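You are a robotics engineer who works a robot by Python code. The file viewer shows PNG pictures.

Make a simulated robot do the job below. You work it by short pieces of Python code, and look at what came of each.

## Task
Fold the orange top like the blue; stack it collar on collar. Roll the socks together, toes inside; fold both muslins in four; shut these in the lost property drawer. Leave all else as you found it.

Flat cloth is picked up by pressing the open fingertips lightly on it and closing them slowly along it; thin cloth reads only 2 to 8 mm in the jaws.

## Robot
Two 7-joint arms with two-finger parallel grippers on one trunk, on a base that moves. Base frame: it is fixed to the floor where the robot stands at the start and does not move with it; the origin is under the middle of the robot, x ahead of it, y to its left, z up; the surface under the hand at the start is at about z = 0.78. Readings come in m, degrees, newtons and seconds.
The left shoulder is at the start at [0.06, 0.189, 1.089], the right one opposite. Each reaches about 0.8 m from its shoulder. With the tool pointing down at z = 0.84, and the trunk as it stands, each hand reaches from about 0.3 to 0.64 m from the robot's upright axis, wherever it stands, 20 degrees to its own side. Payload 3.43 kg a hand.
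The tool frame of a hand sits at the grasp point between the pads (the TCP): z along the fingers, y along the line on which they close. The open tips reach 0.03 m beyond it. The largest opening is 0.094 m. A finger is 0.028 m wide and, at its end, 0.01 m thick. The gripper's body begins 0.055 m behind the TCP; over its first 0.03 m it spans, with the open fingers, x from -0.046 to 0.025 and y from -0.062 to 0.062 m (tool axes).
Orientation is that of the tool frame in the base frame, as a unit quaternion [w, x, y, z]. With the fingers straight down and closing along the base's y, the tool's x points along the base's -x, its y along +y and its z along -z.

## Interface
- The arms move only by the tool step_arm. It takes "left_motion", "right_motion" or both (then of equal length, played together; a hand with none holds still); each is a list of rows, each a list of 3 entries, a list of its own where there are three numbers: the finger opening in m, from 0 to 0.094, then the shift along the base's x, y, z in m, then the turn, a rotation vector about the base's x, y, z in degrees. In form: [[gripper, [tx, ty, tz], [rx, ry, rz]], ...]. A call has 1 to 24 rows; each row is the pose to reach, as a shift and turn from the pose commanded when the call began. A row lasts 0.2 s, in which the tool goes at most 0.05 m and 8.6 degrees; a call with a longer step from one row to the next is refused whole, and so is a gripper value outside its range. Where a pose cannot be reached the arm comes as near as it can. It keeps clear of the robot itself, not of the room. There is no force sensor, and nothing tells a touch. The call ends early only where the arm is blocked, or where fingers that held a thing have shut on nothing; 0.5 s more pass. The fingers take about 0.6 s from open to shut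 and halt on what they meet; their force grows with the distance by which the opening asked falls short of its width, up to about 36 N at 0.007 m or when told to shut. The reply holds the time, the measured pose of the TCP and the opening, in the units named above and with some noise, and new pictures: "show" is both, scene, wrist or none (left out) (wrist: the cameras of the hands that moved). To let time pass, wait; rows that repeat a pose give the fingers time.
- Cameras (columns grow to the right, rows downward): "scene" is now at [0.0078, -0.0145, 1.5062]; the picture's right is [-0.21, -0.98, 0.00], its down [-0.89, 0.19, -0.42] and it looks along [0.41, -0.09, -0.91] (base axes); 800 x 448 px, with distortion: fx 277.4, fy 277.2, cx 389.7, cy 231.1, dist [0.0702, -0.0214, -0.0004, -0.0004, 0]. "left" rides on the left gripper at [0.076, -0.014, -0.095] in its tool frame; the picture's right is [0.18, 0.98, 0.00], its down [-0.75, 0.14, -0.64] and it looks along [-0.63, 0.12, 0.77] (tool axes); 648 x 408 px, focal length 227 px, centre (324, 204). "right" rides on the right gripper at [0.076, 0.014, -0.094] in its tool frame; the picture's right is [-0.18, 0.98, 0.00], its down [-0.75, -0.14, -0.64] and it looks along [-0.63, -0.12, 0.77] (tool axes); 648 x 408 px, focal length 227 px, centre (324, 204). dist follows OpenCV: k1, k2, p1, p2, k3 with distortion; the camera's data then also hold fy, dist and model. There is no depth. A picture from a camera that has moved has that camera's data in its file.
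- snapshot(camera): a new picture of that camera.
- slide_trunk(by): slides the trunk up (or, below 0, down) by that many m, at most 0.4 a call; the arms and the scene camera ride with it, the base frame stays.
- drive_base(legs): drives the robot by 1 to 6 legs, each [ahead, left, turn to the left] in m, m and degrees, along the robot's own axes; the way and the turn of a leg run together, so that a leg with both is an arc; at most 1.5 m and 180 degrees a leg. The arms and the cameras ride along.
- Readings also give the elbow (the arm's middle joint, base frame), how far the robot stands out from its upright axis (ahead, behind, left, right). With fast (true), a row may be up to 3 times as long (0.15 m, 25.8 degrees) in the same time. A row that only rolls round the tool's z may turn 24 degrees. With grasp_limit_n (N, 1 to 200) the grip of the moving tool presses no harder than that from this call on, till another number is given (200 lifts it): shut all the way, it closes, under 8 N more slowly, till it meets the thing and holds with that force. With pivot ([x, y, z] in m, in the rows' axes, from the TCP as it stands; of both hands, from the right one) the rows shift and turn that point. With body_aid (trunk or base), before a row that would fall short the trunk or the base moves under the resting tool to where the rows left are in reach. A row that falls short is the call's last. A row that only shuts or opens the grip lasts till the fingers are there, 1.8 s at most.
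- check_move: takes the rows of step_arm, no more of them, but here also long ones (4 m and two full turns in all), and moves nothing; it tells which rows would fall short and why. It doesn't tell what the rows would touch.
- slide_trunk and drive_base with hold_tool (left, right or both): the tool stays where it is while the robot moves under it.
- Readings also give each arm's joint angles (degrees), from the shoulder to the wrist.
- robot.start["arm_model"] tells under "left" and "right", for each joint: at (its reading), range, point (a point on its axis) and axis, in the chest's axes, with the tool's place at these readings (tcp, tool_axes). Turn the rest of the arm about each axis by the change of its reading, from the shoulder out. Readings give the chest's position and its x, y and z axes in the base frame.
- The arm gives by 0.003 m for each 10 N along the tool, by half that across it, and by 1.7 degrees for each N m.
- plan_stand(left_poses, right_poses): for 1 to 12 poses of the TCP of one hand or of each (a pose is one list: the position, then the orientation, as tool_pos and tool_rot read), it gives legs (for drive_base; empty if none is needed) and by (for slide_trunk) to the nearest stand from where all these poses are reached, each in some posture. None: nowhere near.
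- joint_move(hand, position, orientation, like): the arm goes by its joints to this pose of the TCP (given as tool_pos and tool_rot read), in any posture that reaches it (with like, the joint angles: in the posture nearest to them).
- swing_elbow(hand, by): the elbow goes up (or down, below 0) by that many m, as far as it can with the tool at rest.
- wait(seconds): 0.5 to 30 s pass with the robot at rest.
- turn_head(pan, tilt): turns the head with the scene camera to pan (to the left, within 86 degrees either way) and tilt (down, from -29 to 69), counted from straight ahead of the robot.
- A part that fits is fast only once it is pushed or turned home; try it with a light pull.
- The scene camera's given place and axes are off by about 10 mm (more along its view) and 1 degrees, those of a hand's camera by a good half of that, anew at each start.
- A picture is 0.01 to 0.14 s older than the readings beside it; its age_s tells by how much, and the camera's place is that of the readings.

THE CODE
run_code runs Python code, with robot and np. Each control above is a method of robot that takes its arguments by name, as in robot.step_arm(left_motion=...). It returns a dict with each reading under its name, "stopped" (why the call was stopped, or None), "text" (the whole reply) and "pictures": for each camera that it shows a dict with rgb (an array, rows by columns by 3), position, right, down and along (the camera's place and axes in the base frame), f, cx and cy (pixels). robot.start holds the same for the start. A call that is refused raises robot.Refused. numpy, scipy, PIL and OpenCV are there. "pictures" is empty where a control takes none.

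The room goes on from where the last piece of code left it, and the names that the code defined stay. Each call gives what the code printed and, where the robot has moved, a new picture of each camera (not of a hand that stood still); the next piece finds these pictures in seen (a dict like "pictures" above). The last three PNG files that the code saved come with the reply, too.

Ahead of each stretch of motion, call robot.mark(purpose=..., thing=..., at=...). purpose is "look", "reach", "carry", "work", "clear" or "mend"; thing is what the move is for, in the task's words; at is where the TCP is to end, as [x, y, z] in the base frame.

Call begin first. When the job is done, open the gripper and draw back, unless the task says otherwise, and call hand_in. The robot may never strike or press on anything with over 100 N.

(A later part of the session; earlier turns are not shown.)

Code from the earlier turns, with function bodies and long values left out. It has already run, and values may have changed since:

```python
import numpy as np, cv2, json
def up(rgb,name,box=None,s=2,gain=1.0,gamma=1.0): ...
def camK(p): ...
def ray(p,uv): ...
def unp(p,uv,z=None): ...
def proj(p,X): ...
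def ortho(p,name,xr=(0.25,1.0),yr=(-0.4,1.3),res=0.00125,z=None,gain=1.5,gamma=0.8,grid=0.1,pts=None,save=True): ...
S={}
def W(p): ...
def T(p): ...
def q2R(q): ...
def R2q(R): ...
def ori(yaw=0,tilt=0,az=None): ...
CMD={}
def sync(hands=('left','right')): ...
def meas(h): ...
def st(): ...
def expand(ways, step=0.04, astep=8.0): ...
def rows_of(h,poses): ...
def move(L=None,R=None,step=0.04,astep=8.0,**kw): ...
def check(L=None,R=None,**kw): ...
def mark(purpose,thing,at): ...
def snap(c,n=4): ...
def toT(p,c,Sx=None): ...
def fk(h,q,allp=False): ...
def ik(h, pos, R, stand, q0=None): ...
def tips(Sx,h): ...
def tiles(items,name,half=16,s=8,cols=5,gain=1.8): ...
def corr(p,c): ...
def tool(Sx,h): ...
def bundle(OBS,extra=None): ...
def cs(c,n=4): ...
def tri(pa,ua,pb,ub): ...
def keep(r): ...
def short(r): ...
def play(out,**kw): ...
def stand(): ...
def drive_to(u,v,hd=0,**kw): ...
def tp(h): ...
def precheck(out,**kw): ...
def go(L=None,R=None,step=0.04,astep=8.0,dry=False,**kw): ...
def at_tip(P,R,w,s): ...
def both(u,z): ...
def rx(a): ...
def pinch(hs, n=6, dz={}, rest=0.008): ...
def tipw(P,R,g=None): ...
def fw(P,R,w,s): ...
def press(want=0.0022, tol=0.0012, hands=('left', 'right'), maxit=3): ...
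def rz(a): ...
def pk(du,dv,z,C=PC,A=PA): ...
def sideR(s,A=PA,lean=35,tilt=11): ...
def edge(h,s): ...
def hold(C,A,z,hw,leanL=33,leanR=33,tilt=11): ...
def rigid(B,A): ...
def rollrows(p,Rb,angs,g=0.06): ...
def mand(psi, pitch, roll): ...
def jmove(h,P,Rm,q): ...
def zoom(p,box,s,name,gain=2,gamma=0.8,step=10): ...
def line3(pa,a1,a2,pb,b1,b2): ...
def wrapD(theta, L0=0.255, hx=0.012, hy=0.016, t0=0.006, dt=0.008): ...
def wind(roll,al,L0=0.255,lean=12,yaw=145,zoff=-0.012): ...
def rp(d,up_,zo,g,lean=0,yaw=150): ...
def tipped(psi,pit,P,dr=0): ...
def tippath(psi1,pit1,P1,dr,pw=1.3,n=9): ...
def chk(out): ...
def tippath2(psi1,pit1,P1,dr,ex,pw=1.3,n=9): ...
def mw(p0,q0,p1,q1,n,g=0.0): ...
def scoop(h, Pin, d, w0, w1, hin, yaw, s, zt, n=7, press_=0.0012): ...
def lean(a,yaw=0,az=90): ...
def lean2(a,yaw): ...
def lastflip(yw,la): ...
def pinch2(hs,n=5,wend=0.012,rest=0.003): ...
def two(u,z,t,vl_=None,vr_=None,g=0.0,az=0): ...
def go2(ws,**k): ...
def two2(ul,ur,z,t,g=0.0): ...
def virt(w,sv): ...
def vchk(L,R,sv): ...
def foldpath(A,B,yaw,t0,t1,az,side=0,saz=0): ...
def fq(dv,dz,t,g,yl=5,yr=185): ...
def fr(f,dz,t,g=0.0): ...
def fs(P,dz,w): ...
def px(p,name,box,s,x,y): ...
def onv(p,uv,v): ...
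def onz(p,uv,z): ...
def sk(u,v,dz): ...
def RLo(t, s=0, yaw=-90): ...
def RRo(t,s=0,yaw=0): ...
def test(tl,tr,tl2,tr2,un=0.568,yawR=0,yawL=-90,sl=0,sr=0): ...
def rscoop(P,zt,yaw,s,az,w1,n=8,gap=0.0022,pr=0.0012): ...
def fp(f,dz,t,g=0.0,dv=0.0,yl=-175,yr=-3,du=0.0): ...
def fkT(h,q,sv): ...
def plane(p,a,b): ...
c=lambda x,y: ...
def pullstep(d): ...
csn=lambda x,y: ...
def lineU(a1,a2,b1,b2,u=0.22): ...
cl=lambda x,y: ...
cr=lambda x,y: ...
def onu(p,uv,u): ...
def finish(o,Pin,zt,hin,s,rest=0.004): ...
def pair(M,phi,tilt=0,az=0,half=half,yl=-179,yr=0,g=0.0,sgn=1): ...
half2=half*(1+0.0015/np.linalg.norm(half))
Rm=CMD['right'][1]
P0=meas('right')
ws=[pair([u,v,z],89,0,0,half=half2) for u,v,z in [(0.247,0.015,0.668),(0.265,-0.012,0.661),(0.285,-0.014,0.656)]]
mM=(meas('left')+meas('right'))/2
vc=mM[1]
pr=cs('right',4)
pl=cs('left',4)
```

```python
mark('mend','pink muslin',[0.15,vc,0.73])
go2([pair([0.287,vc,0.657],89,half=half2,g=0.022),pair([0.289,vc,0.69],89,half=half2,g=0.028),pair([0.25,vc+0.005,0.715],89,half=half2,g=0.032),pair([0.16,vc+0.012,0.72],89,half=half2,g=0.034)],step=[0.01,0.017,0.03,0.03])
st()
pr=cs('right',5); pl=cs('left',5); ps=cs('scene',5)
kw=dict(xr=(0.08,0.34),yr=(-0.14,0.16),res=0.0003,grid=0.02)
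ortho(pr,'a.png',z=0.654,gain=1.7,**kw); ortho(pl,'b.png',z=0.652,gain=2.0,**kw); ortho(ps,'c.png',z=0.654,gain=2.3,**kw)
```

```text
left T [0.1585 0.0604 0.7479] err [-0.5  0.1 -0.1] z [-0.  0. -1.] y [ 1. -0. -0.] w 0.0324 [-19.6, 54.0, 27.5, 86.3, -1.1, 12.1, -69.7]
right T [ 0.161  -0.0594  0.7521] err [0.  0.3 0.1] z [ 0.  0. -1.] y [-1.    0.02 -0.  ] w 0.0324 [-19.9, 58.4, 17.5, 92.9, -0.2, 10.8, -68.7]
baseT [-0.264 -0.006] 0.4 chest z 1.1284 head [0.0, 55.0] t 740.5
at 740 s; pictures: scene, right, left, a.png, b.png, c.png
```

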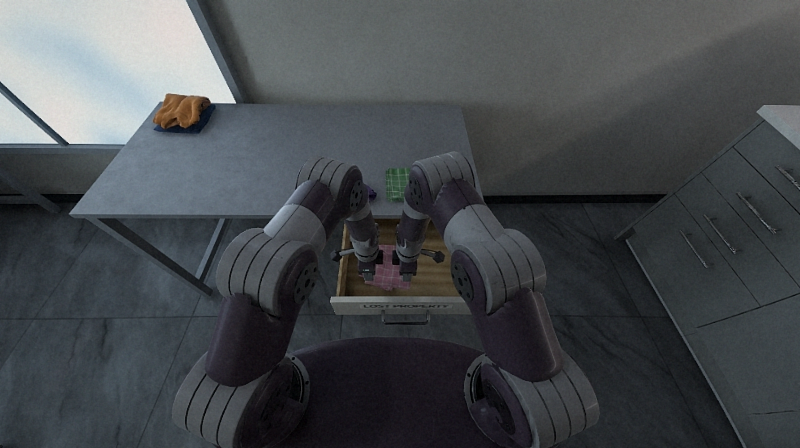

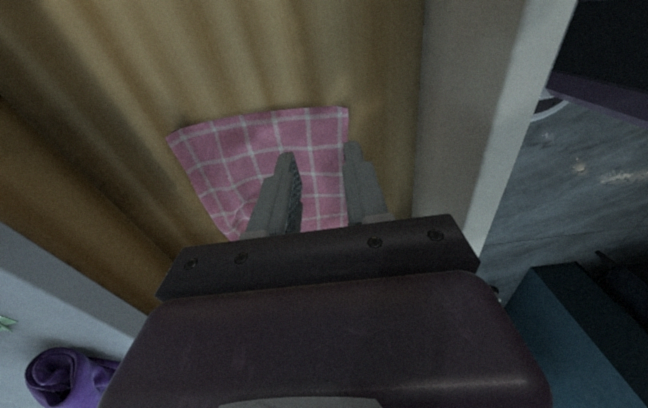

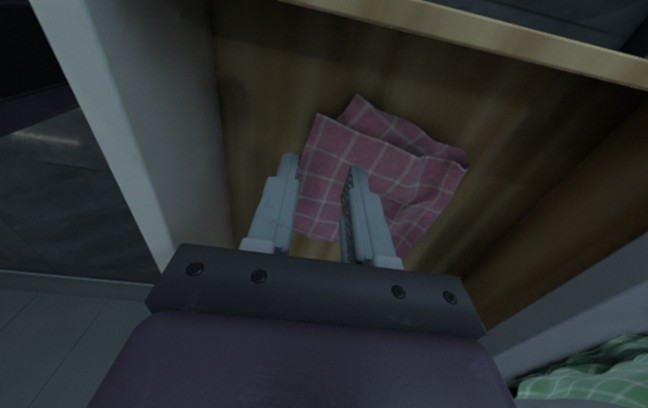

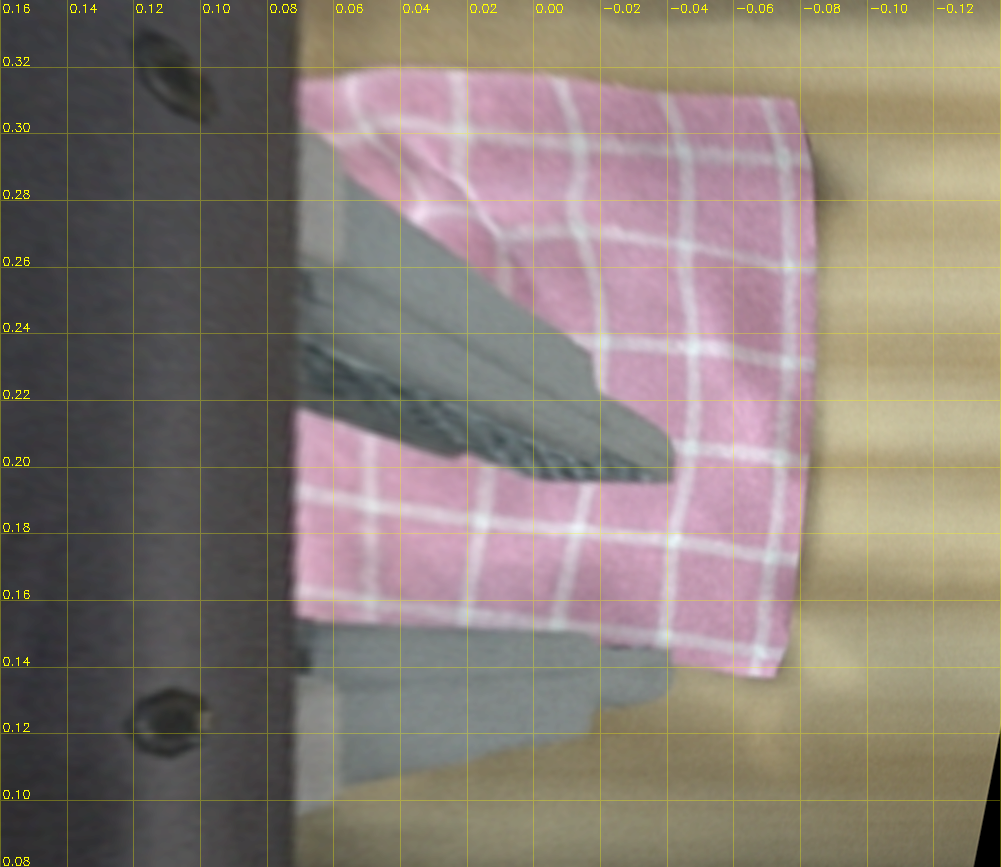

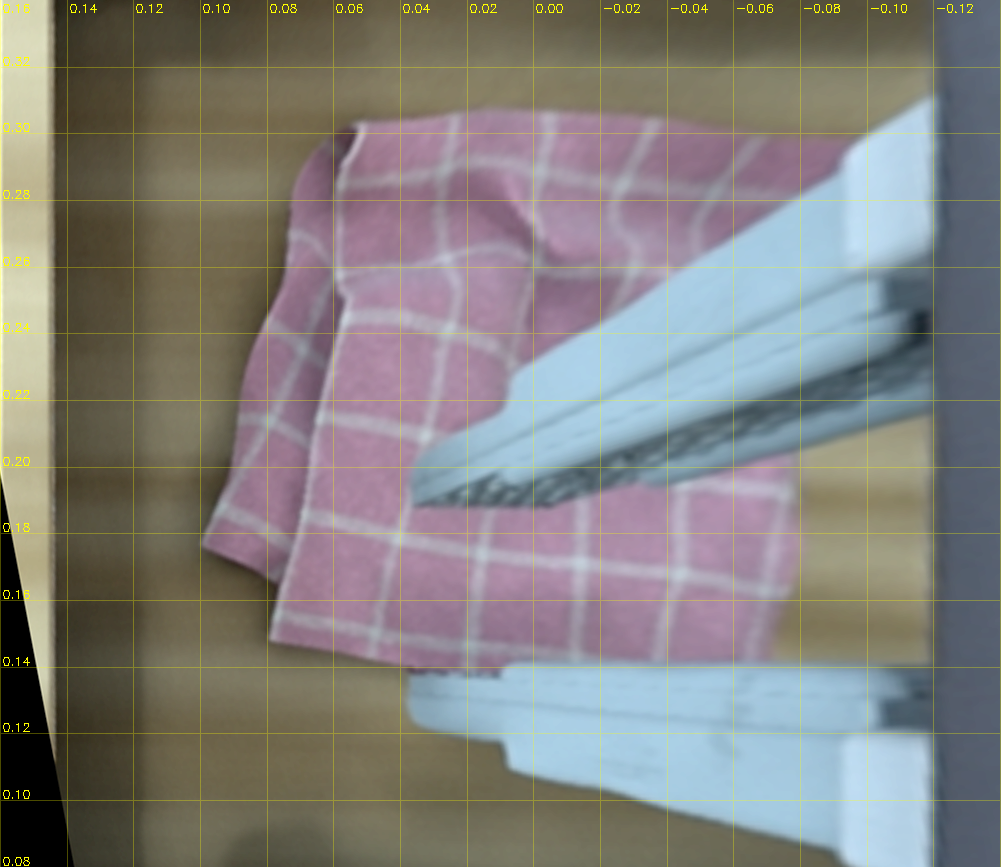

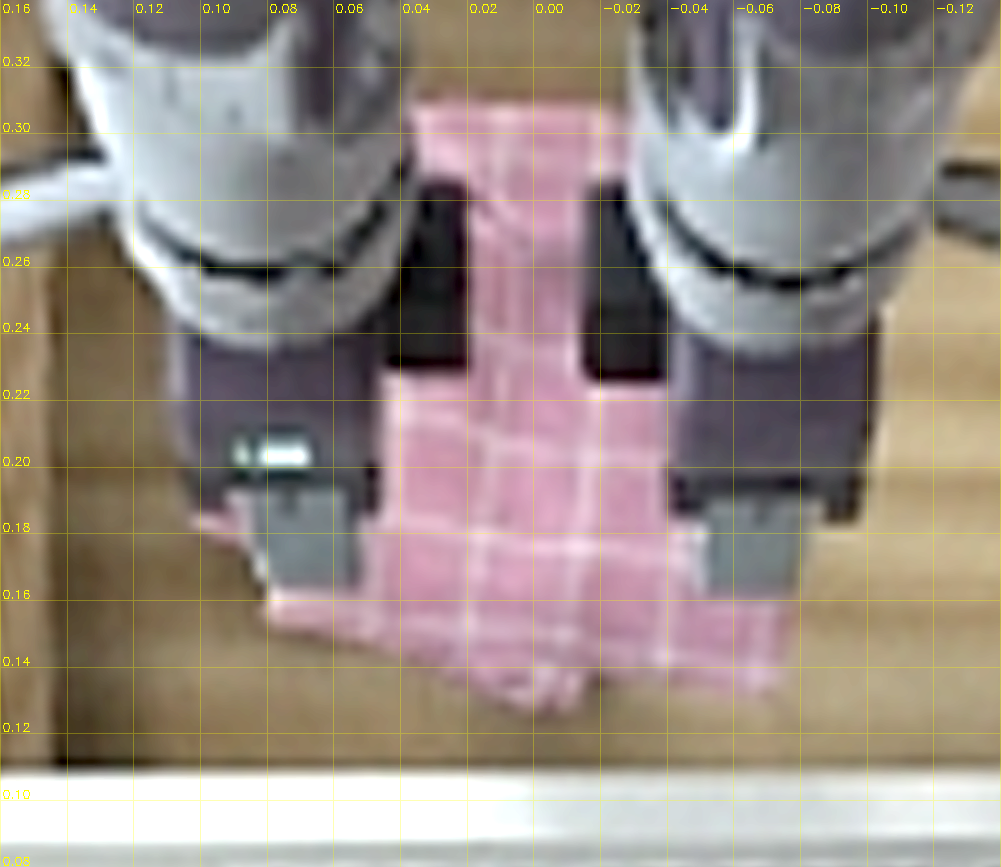

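```python
dU=np.array([np.cos(np.radians(-4)),np.sin(np.radians(-4)),0])
PinR=[0.163,-0.058]
oR,th=scoop('right',PinR,dU,0.036,0.012,0.001,86,-1,0.655,n=6); print(th)
RL=ori(-94,2.5,-4); pL=tipw([0.170,0.061,0.654],RL,0.03)
mark('mend','pink muslin',oR[0][0])
go2([((pL[0]+[0,0,0.015],RL,0.03),(oR[0][0]+[0,0,0.015],oR[0][1],0.036)),(pL,tuple(oR[0]))],step=[0.03,0.008])
st()
pr=cs('right',5); pl=cs('left',5)
up(pr['rgb'],'a.png',box=(200,90,420,250),s=5,gain=1.7); up(pl['rgb'],'b.png',box=(230,70,450,250),s=5,gain=2.0)
```

```text
6.315315569357382
left T [0.1684 0.0615 0.6837] err [-0.3  0.4 -0.3] z [ 0.04 -0.01 -1.  ] y [ 1.   -0.07  0.04] w 0.0294 [-19.1, 65.6, 27.8, 76.9, -4.8, 7.2, -70.0]
right T [ 0.1442 -0.0566  0.6848] err [ 0.7  0.1 -0.3] z [ 0.05 -0.   -1.  ] y [-1.    0.07 -0.05] w 0.0362 [-21.8, 63.5, 29.7, 81.0, -18.6, 3.5, -45.6]
baseT [-0.264 -0.006] 0.4 chest z 1.1285 head [0.0, 55.0] t 741.7
at 742 s; pictures: scene, right, left, a.png, b.png
```

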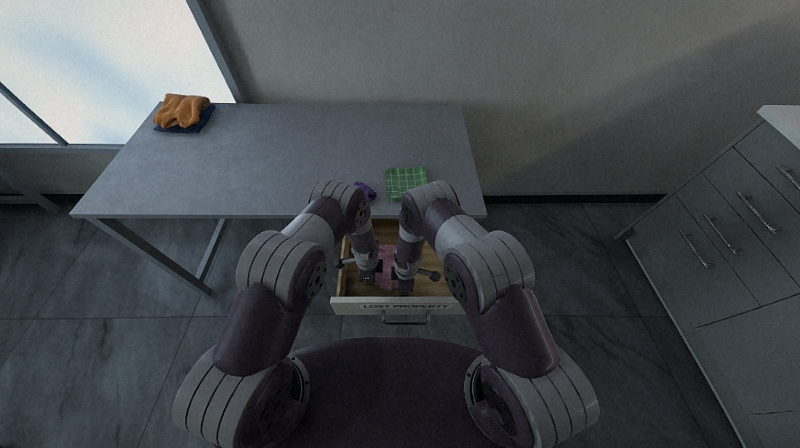

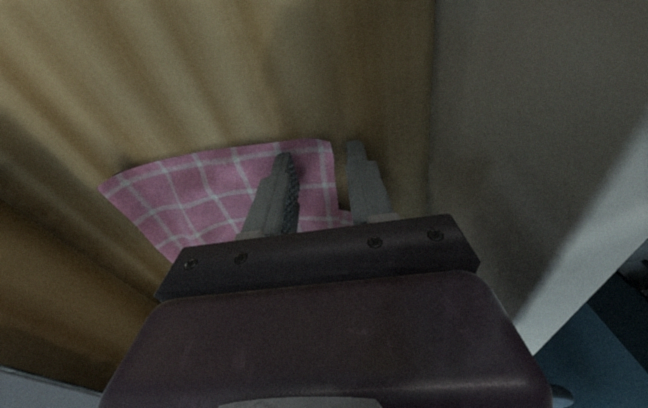

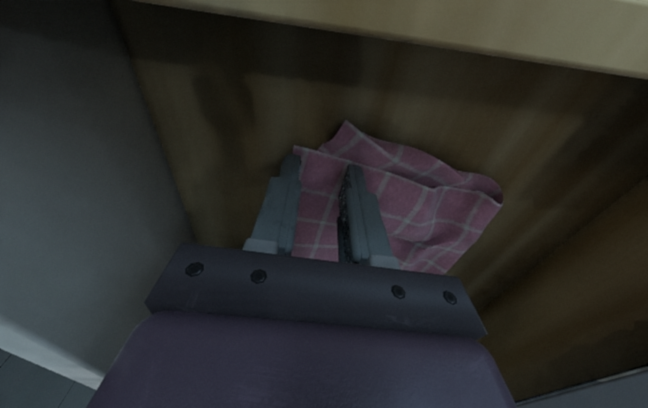

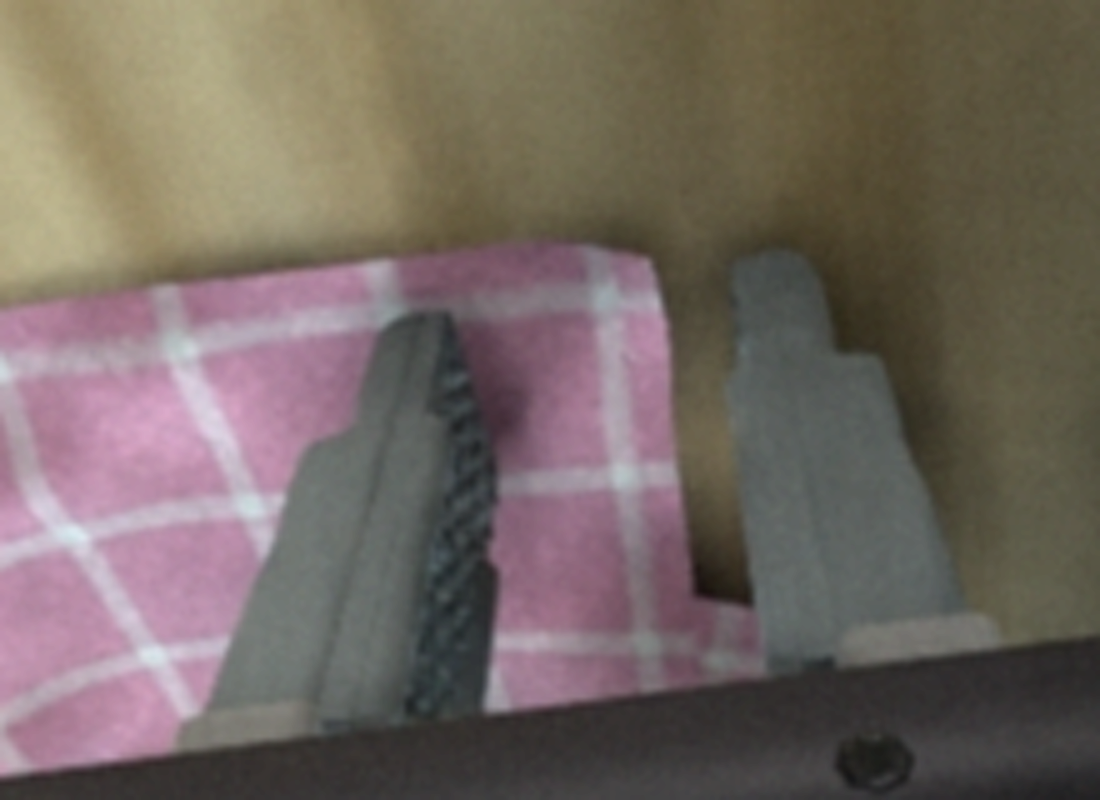

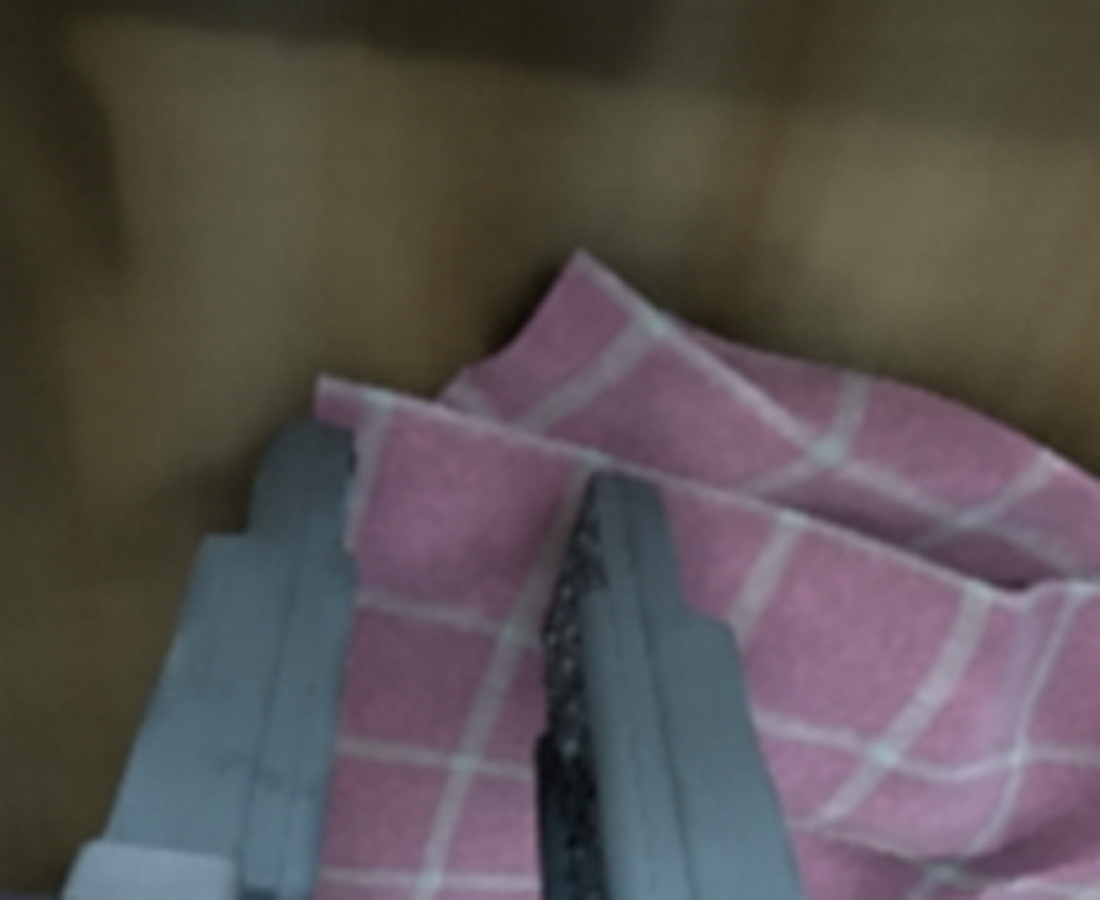

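```python
press(0.0018,0.0008,maxit=5)
st()
pr=cs('right',5); pl=cs('left',5)
up(pr['rgb'],'a.png',box=(200,90,420,250),s=5,gain=1.7); up(pl['rgb'],'b.png',box=(230,70,450,250),s=5,gain=2.0)
```

```text
press {'left': (np.float64(0.681), np.float64(3.0)), 'right': (np.float64(0.6825), np.float64(3.4))}
left T [0.1686 0.0616 0.681 ] err [-0.1  0.5  3. ] z [ 0.05 -0.01 -1.  ] y [ 1.   -0.07  0.05] w 0.0294 [-19.1, 66.5, 27.4, 76.2, -3.8, 7.3, -71.0]
right T [ 0.1437 -0.0562  0.6825] err [0.1 0.4 3.4] z [ 0.05  0.   -1.  ] y [-1.    0.07 -0.05] w 0.0359 [-21.7, 64.5, 28.9, 81.0, -18.1, 3.2, -46.2]
baseT [-0.264 -0.006] 0.4 chest z 1.1289 head [0.0, 55.0] t 743.2
at 743 s; pictures: scene, a.png, b.png
```

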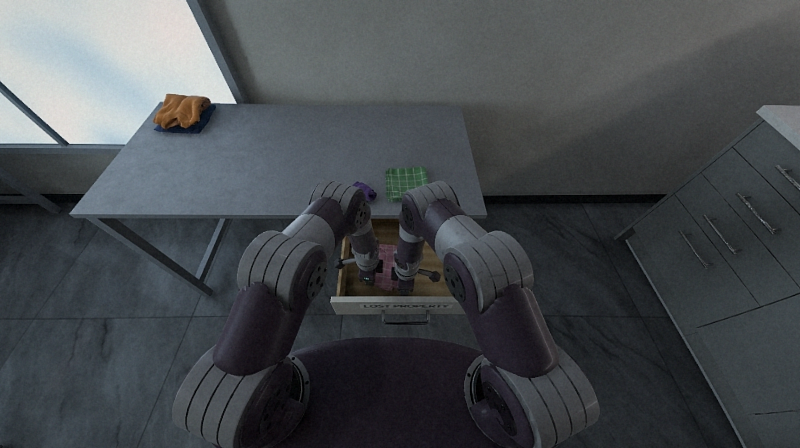

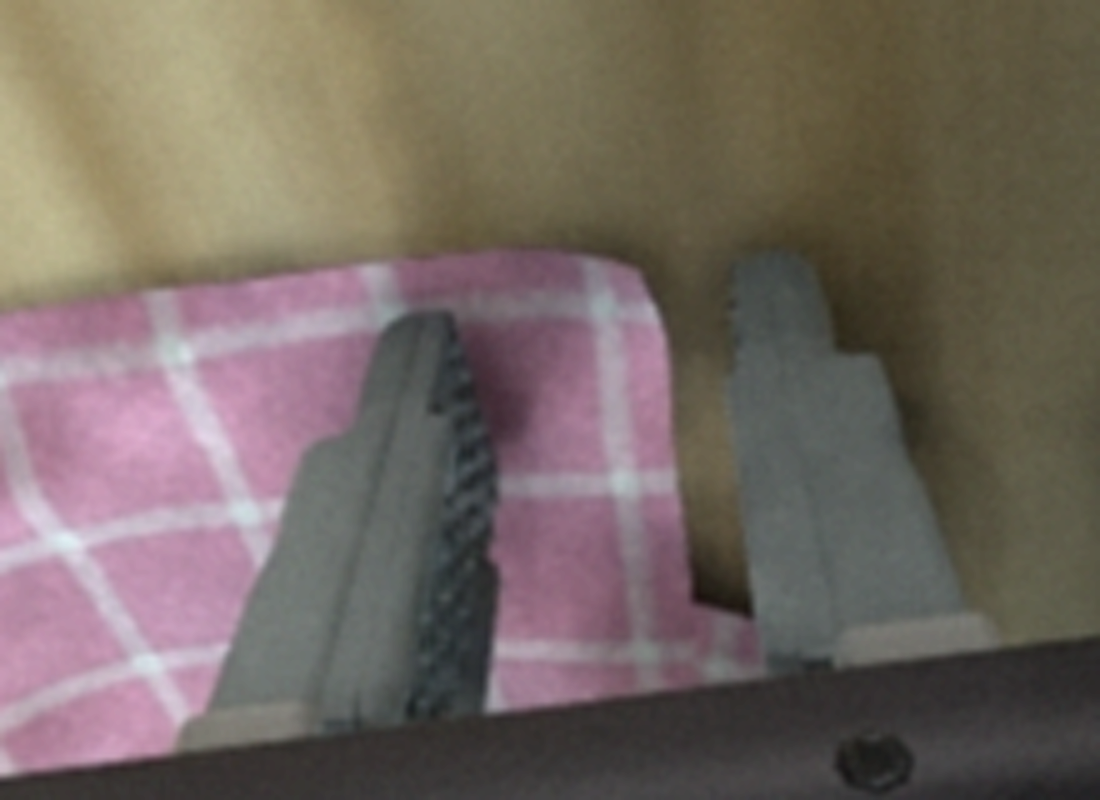

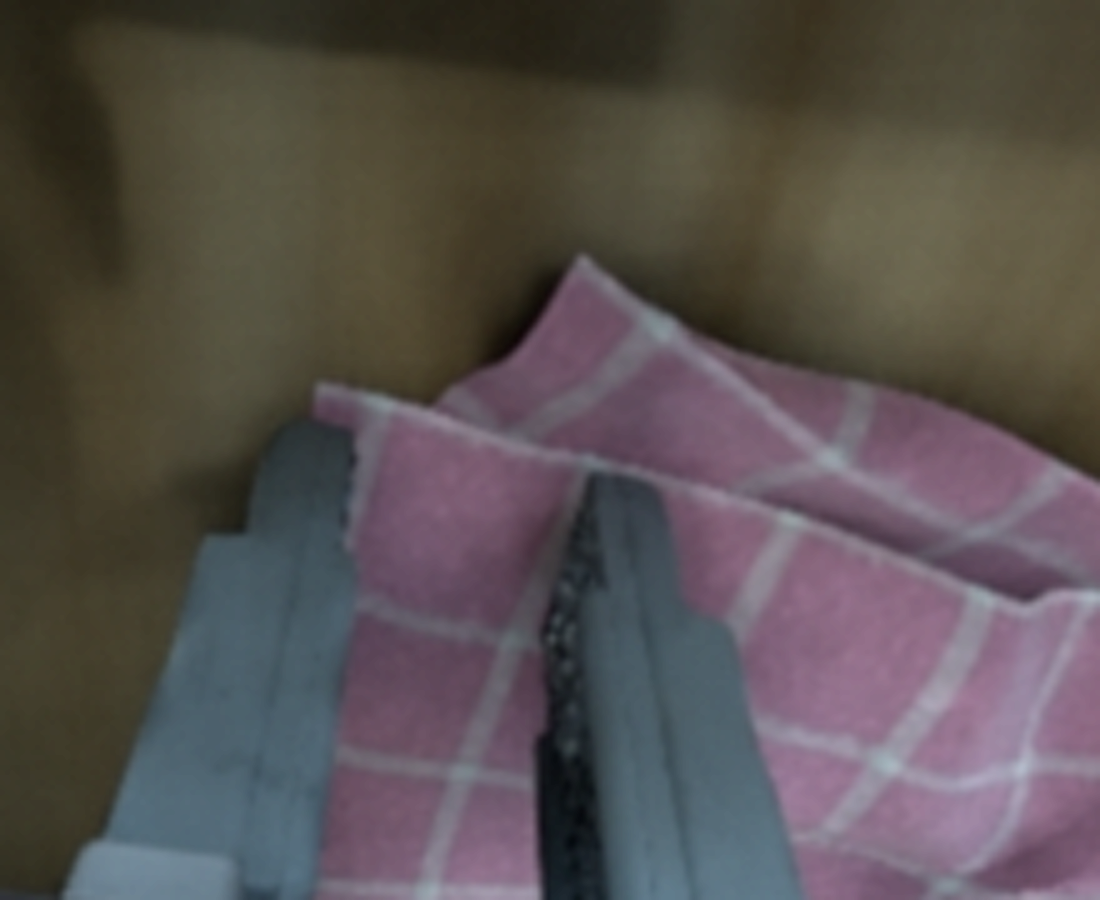

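```python
ZFL,ZFR=0.650,0.6515
CMDr=CMD['right']; p,R_,g=CMDr; y=R_.apply([0,1,0]); yh=y*[1,1,0]; p=p+[0,0,0.0018]
o=[[p-yh*(g-gj)/2+[0,0,-(g-gj)*0.02],R_,gj] for gj in np.linspace(g,0.012,7)]
o+=[[p-yh*(g-0.003)/2+[0,0,-0.0005],R_,0.0]]*2
play({'right':[list(x) for x in o]})
print(S['right_width'])
pinch2({'left':0},n=6)
st()
pr=cs('right',5); pl=cs('left',5)
up(pr['rgb'],'a.png',box=(200,90,420,250),s=5,gain=1.7); up(pl['rgb'],'b.png',box=(230,70,450,250),s=5,gain=2.0)
```

```text
0.0027
left T [0.1675 0.0607 0.6805] err [-1.2 -0.4  2.5] z [ 0.04 -0.01 -1.  ] y [ 1.   -0.07  0.04] w 0.0 [-19.2, 66.7, 27.1, 76.5, -3.1, 7.2, -72.0]
right T [ 0.1592 -0.058   0.6827] err [-0.8 -0.2  2.3] z [ 0.05  0.   -1.  ] y [-1.    0.07 -0.05] w 0.0016 [-20.7, 67.8, 23.1, 81.7, -14.0, 4.6, -51.1]
baseT [-0.264 -0.006] 0.4 chest z 1.1286 head [0.0, 55.0] t 747.5
at 747 s; pictures: scene, right, left, a.png, b.png
```

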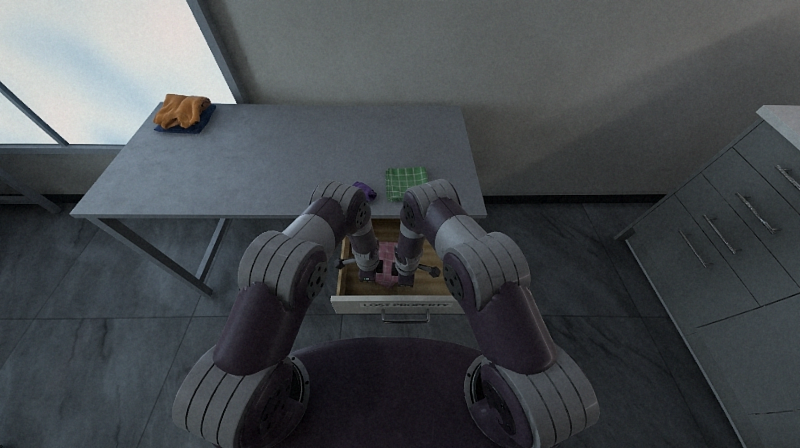

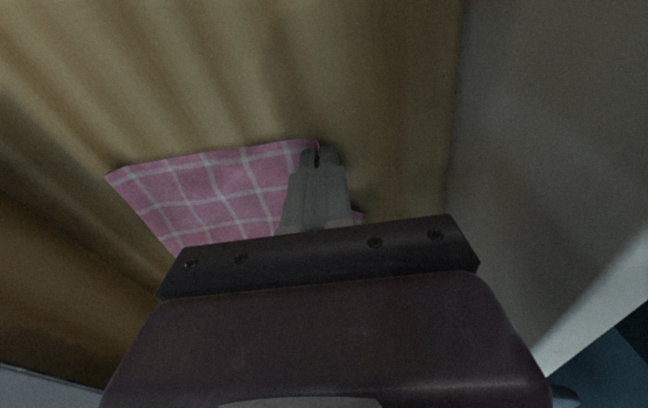

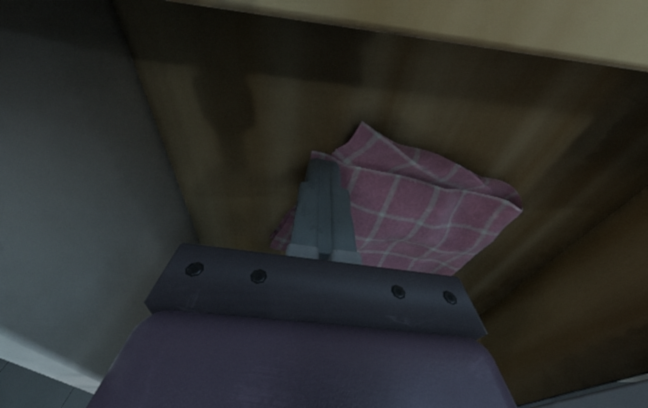

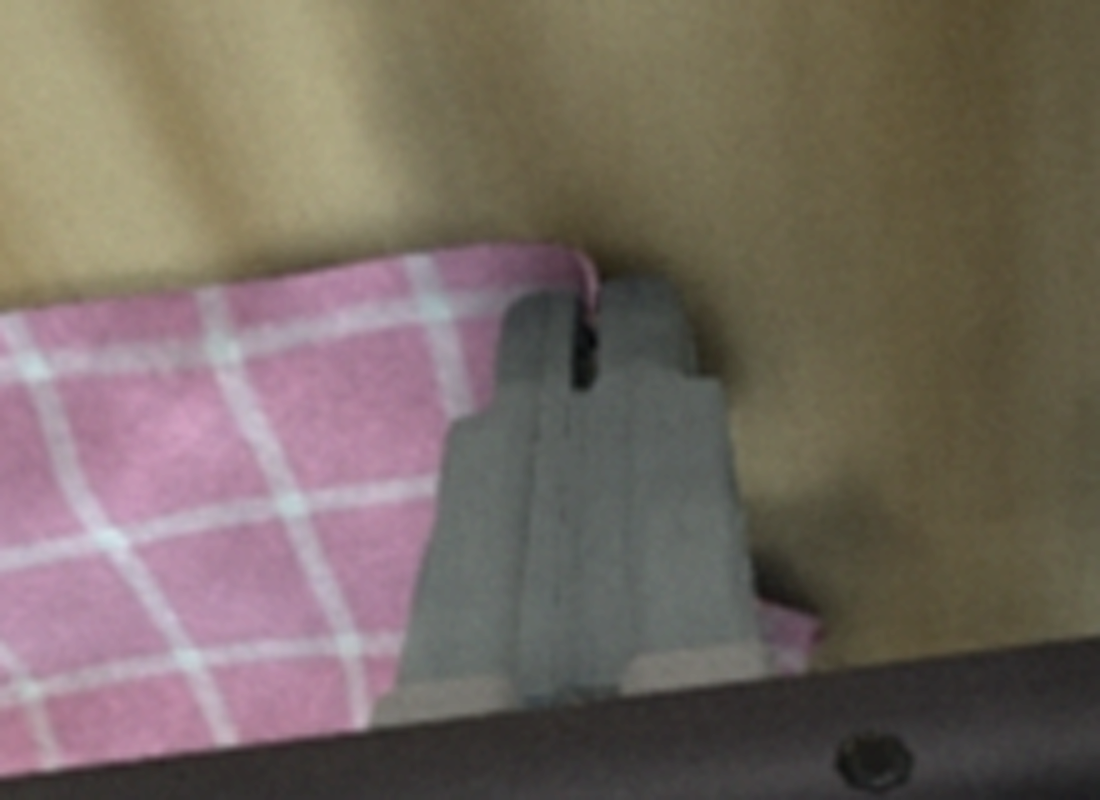

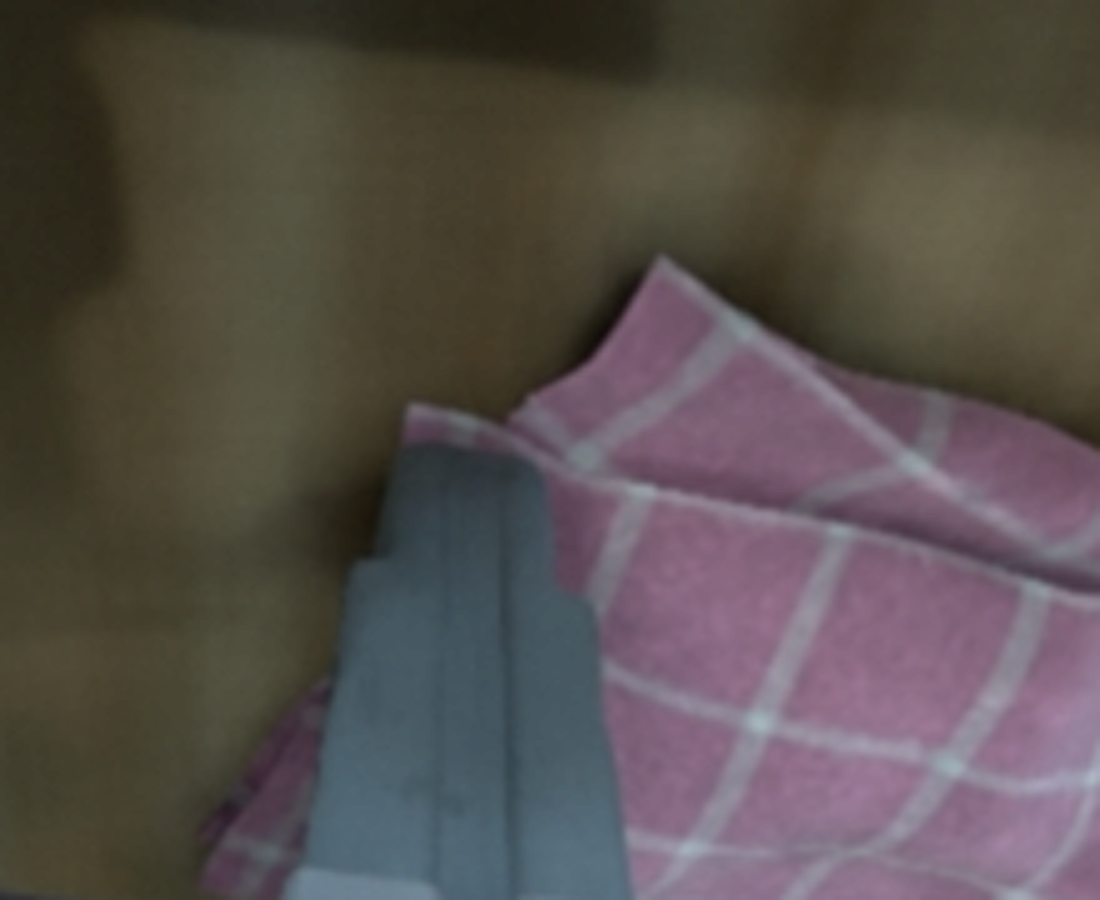

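```python
print('hem',np.round(onz(pl,(230+408/5,70+405/5),0.653),4),np.round(onz(pl,(230+640/5,70+490/5),0.655),4))
RL=ori(-94,0.3,-4); pL=tipw([0.183,0.0595,0.6515],RL,0.03)
go(L=[(CMD['left'][0]+[0,0,0.012],None,0.0),(pL[0]+[0,0,0.011],RL,0.03),(pL[0]+[0,0,0.010],RL,0.03),(pL[0]+[0,0,-0.002],RL,0.03)],step=[0.012,0.015,0.01,0.007])
press(0.0022,0.001,hands=('left',))
st()
pl=cs('left',5); up(pl['rgb'],'b.png',box=(230,70,450,250),s=5,gain=2.0)
```

```text
hem [0.1585 0.0797 0.653 ] [0.1886 0.0719 0.655 ]
press {'left': (np.float64(0.6804), np.float64(1.8))}
left T [0.1823 0.0588 0.6804] err [-0.6 -0.7  1.8] z [ 0. -0. -1.] y [ 1.   -0.07  0.  ] w 0.03 [-18.5, 69.5, 23.9, 72.7, -0.2, 13.5, -75.6]
right T [ 0.1595 -0.058   0.6827] err [-0.5 -0.2  2.3] z [ 0.05 -0.   -1.  ] y [-1.    0.07 -0.05] w 0.0016 [-20.7, 67.6, 23.3, 81.7, -14.3, 4.6, -50.8]
baseT [-0.264 -0.006] 0.4 chest z 1.1286 head [0.0, 55.0] t 749.1
at 749 s; pictures: scene, left, b.png
```

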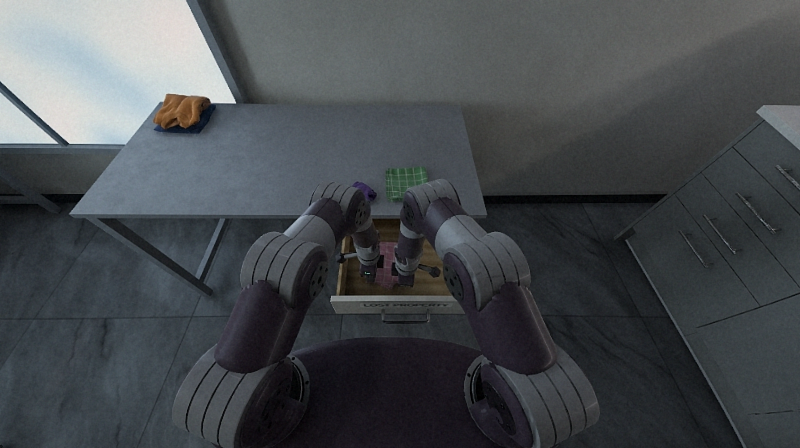

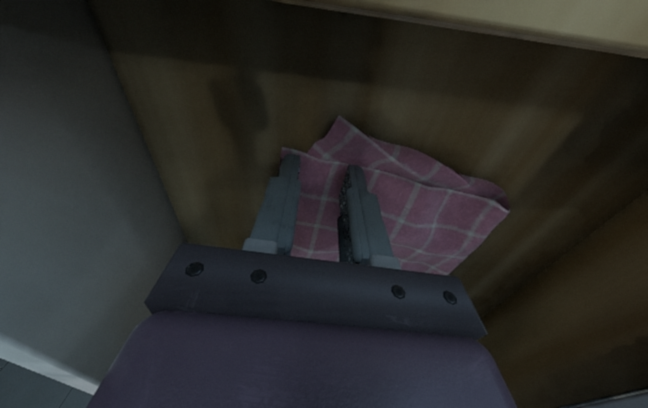

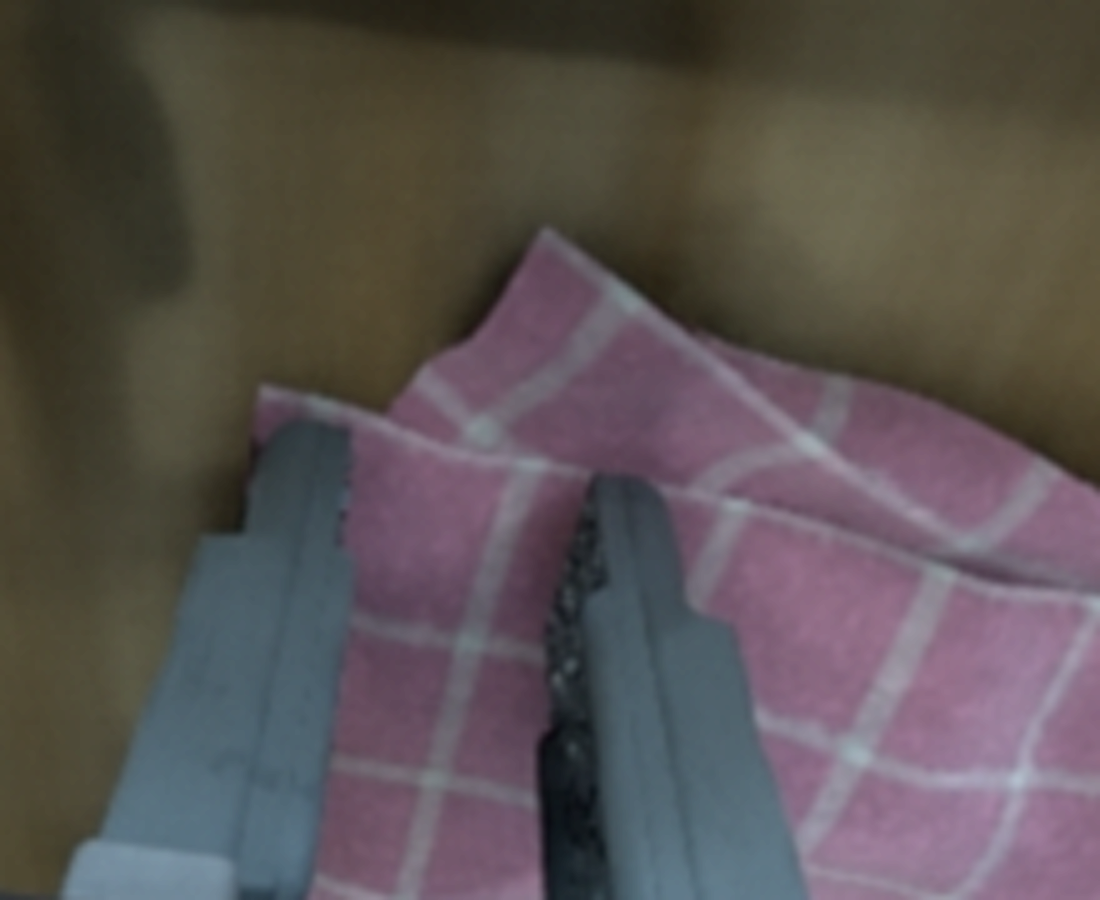

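```python
go(L=[(CMD['left'][0]+[0,0,-0.001],)])
pinch2({'left':0},n=6)
st()
pl=cs('left',5); up(pl['rgb'],'b.png',box=(230,70,450,250),s=5,gain=2.0)
```

```text
left T [0.1826 0.0589 0.6803] err [-0.3 -0.7  2.7] z [ 0.   -0.01 -1.  ] y [ 1.   -0.07  0.  ] w 0.0014 [-18.3, 69.6, 23.8, 72.5, 1.0, 13.8, -76.6]
right T [ 0.1596 -0.0579  0.6827] err [-0.4 -0.1  2.3] z [ 0.05  0.   -1.  ] y [-1.    0.07 -0.05] w 0.0016 [-20.7, 67.7, 23.3, 81.6, -14.3, 4.6, -50.8]
baseT [-0.264 -0.006] 0.4 chest z 1.1286 head [0.0, 55.0] t 752.9
at 753 s; pictures: scene, left, b.png
```

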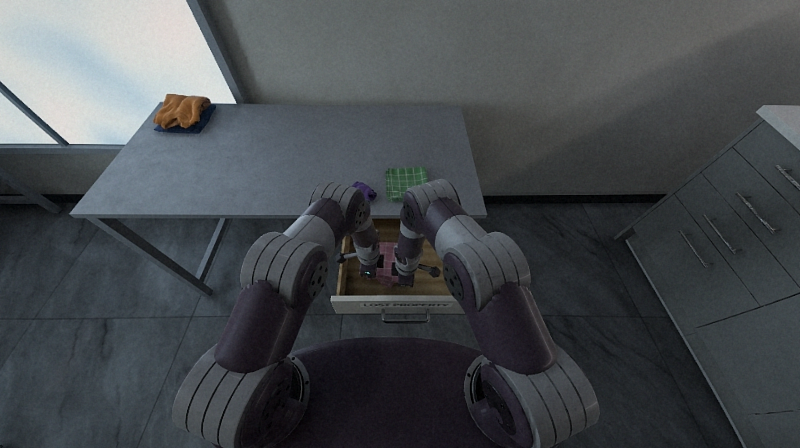

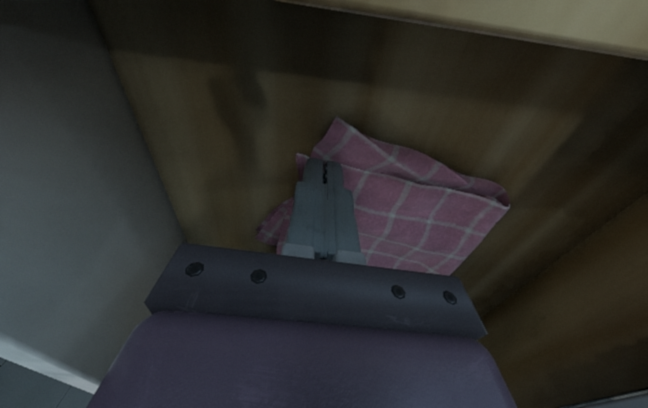

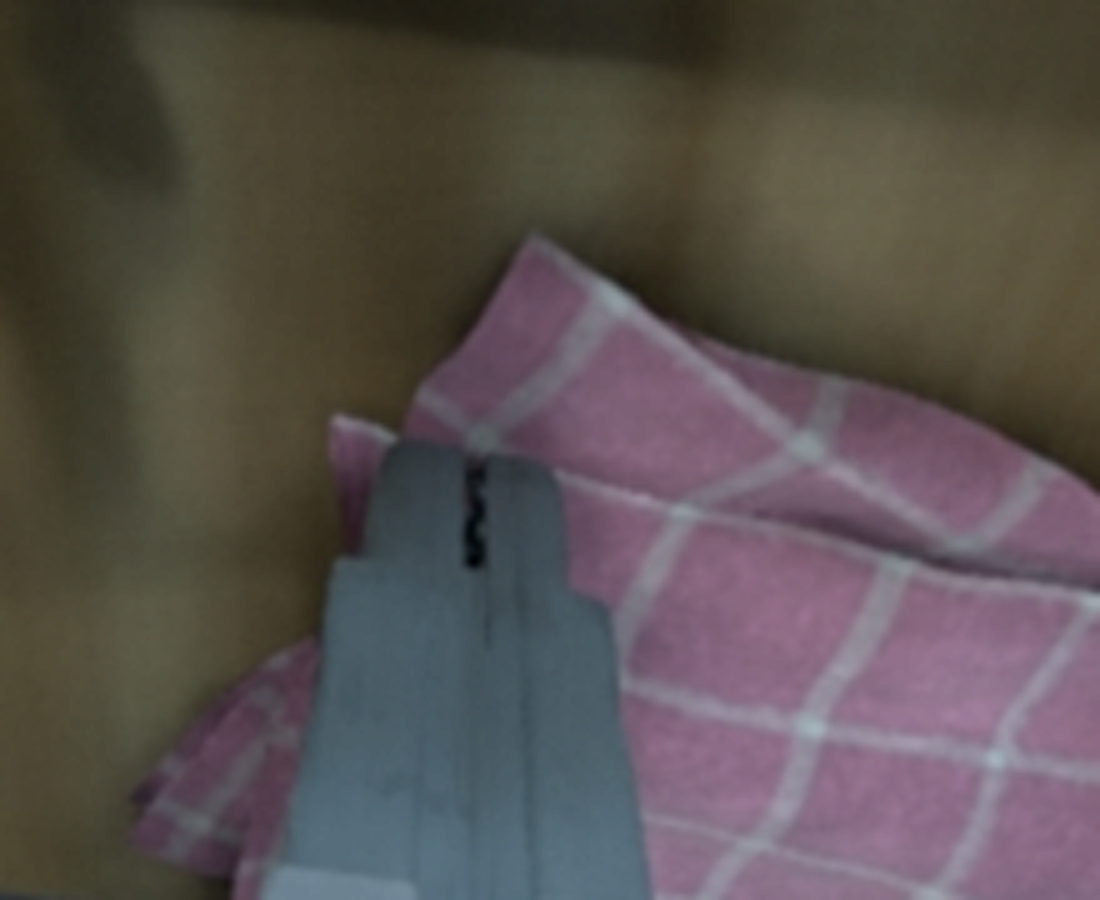

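```python
tL=CMD['left'][0]+CMD['left'][1].apply([0,0,0.03]); tR=CMD['right'][0]+CMD['right'][1].apply([0,0,0.03]); print(tL,tR)
def pr2(u,z,dv=0,du=0.016,t=0,yaw=-3,g=0.0):
    return (tipw([u+du/2,0.0595+dv,z-0.0005],ori(-90+yaw,t,0),g),tipw([u-du/2,-0.058+dv,z+0.0005],ori(90+yaw,t,0),g))
mark('mend','pink muslin',[0.25,0.0,0.80])
go2([pr2(0.176,0.675,du=0.02,t=1),pr2(0.20,0.725,du=0.018),pr2(0.245,0.765,du=0.014)],step=0.018)
st()
pr=cs('right',2); pl=cs('left',2); ps=cs('scene',4)
up(pr['rgb'],'a.png',box=(200,50,500,260),s=4,gain=1.7); up(pl['rgb'],'b.png',box=(160,40,460,260),s=4,gain=2.0); up(ps['rgb'],'c.png',box=(330,210,470,310),s=8,gain=1.8)
```

```text
[0.183      0.0595     0.64760041] [ 0.16150553 -0.0578955   0.6504    ]
left T [0.2517 0.06   0.7939] err [-0.3  0.5 -0.6] z [ 0.  0. -1.] y [ 1.   -0.06  0.  ] w 0.0011 [-15.8, 59.4, 16.8, 72.4, 0.0, 31.2, -77.5]
right T [ 0.238  -0.0578  0.7949] err [ 0.   0.2 -0.6] z [ 0.01  0.   -1.  ] y [-1.    0.06 -0.01] w 0.0016 [-16.8, 60.8, 10.1, 81.4, -0.2, 27.2, -69.5]
baseT [-0.264 -0.006] 0.4 chest z 1.1283 head [0.0, 55.0] t 755.6
at 756 s; pictures: scene, right, left, a.png, b.png, c.png
```

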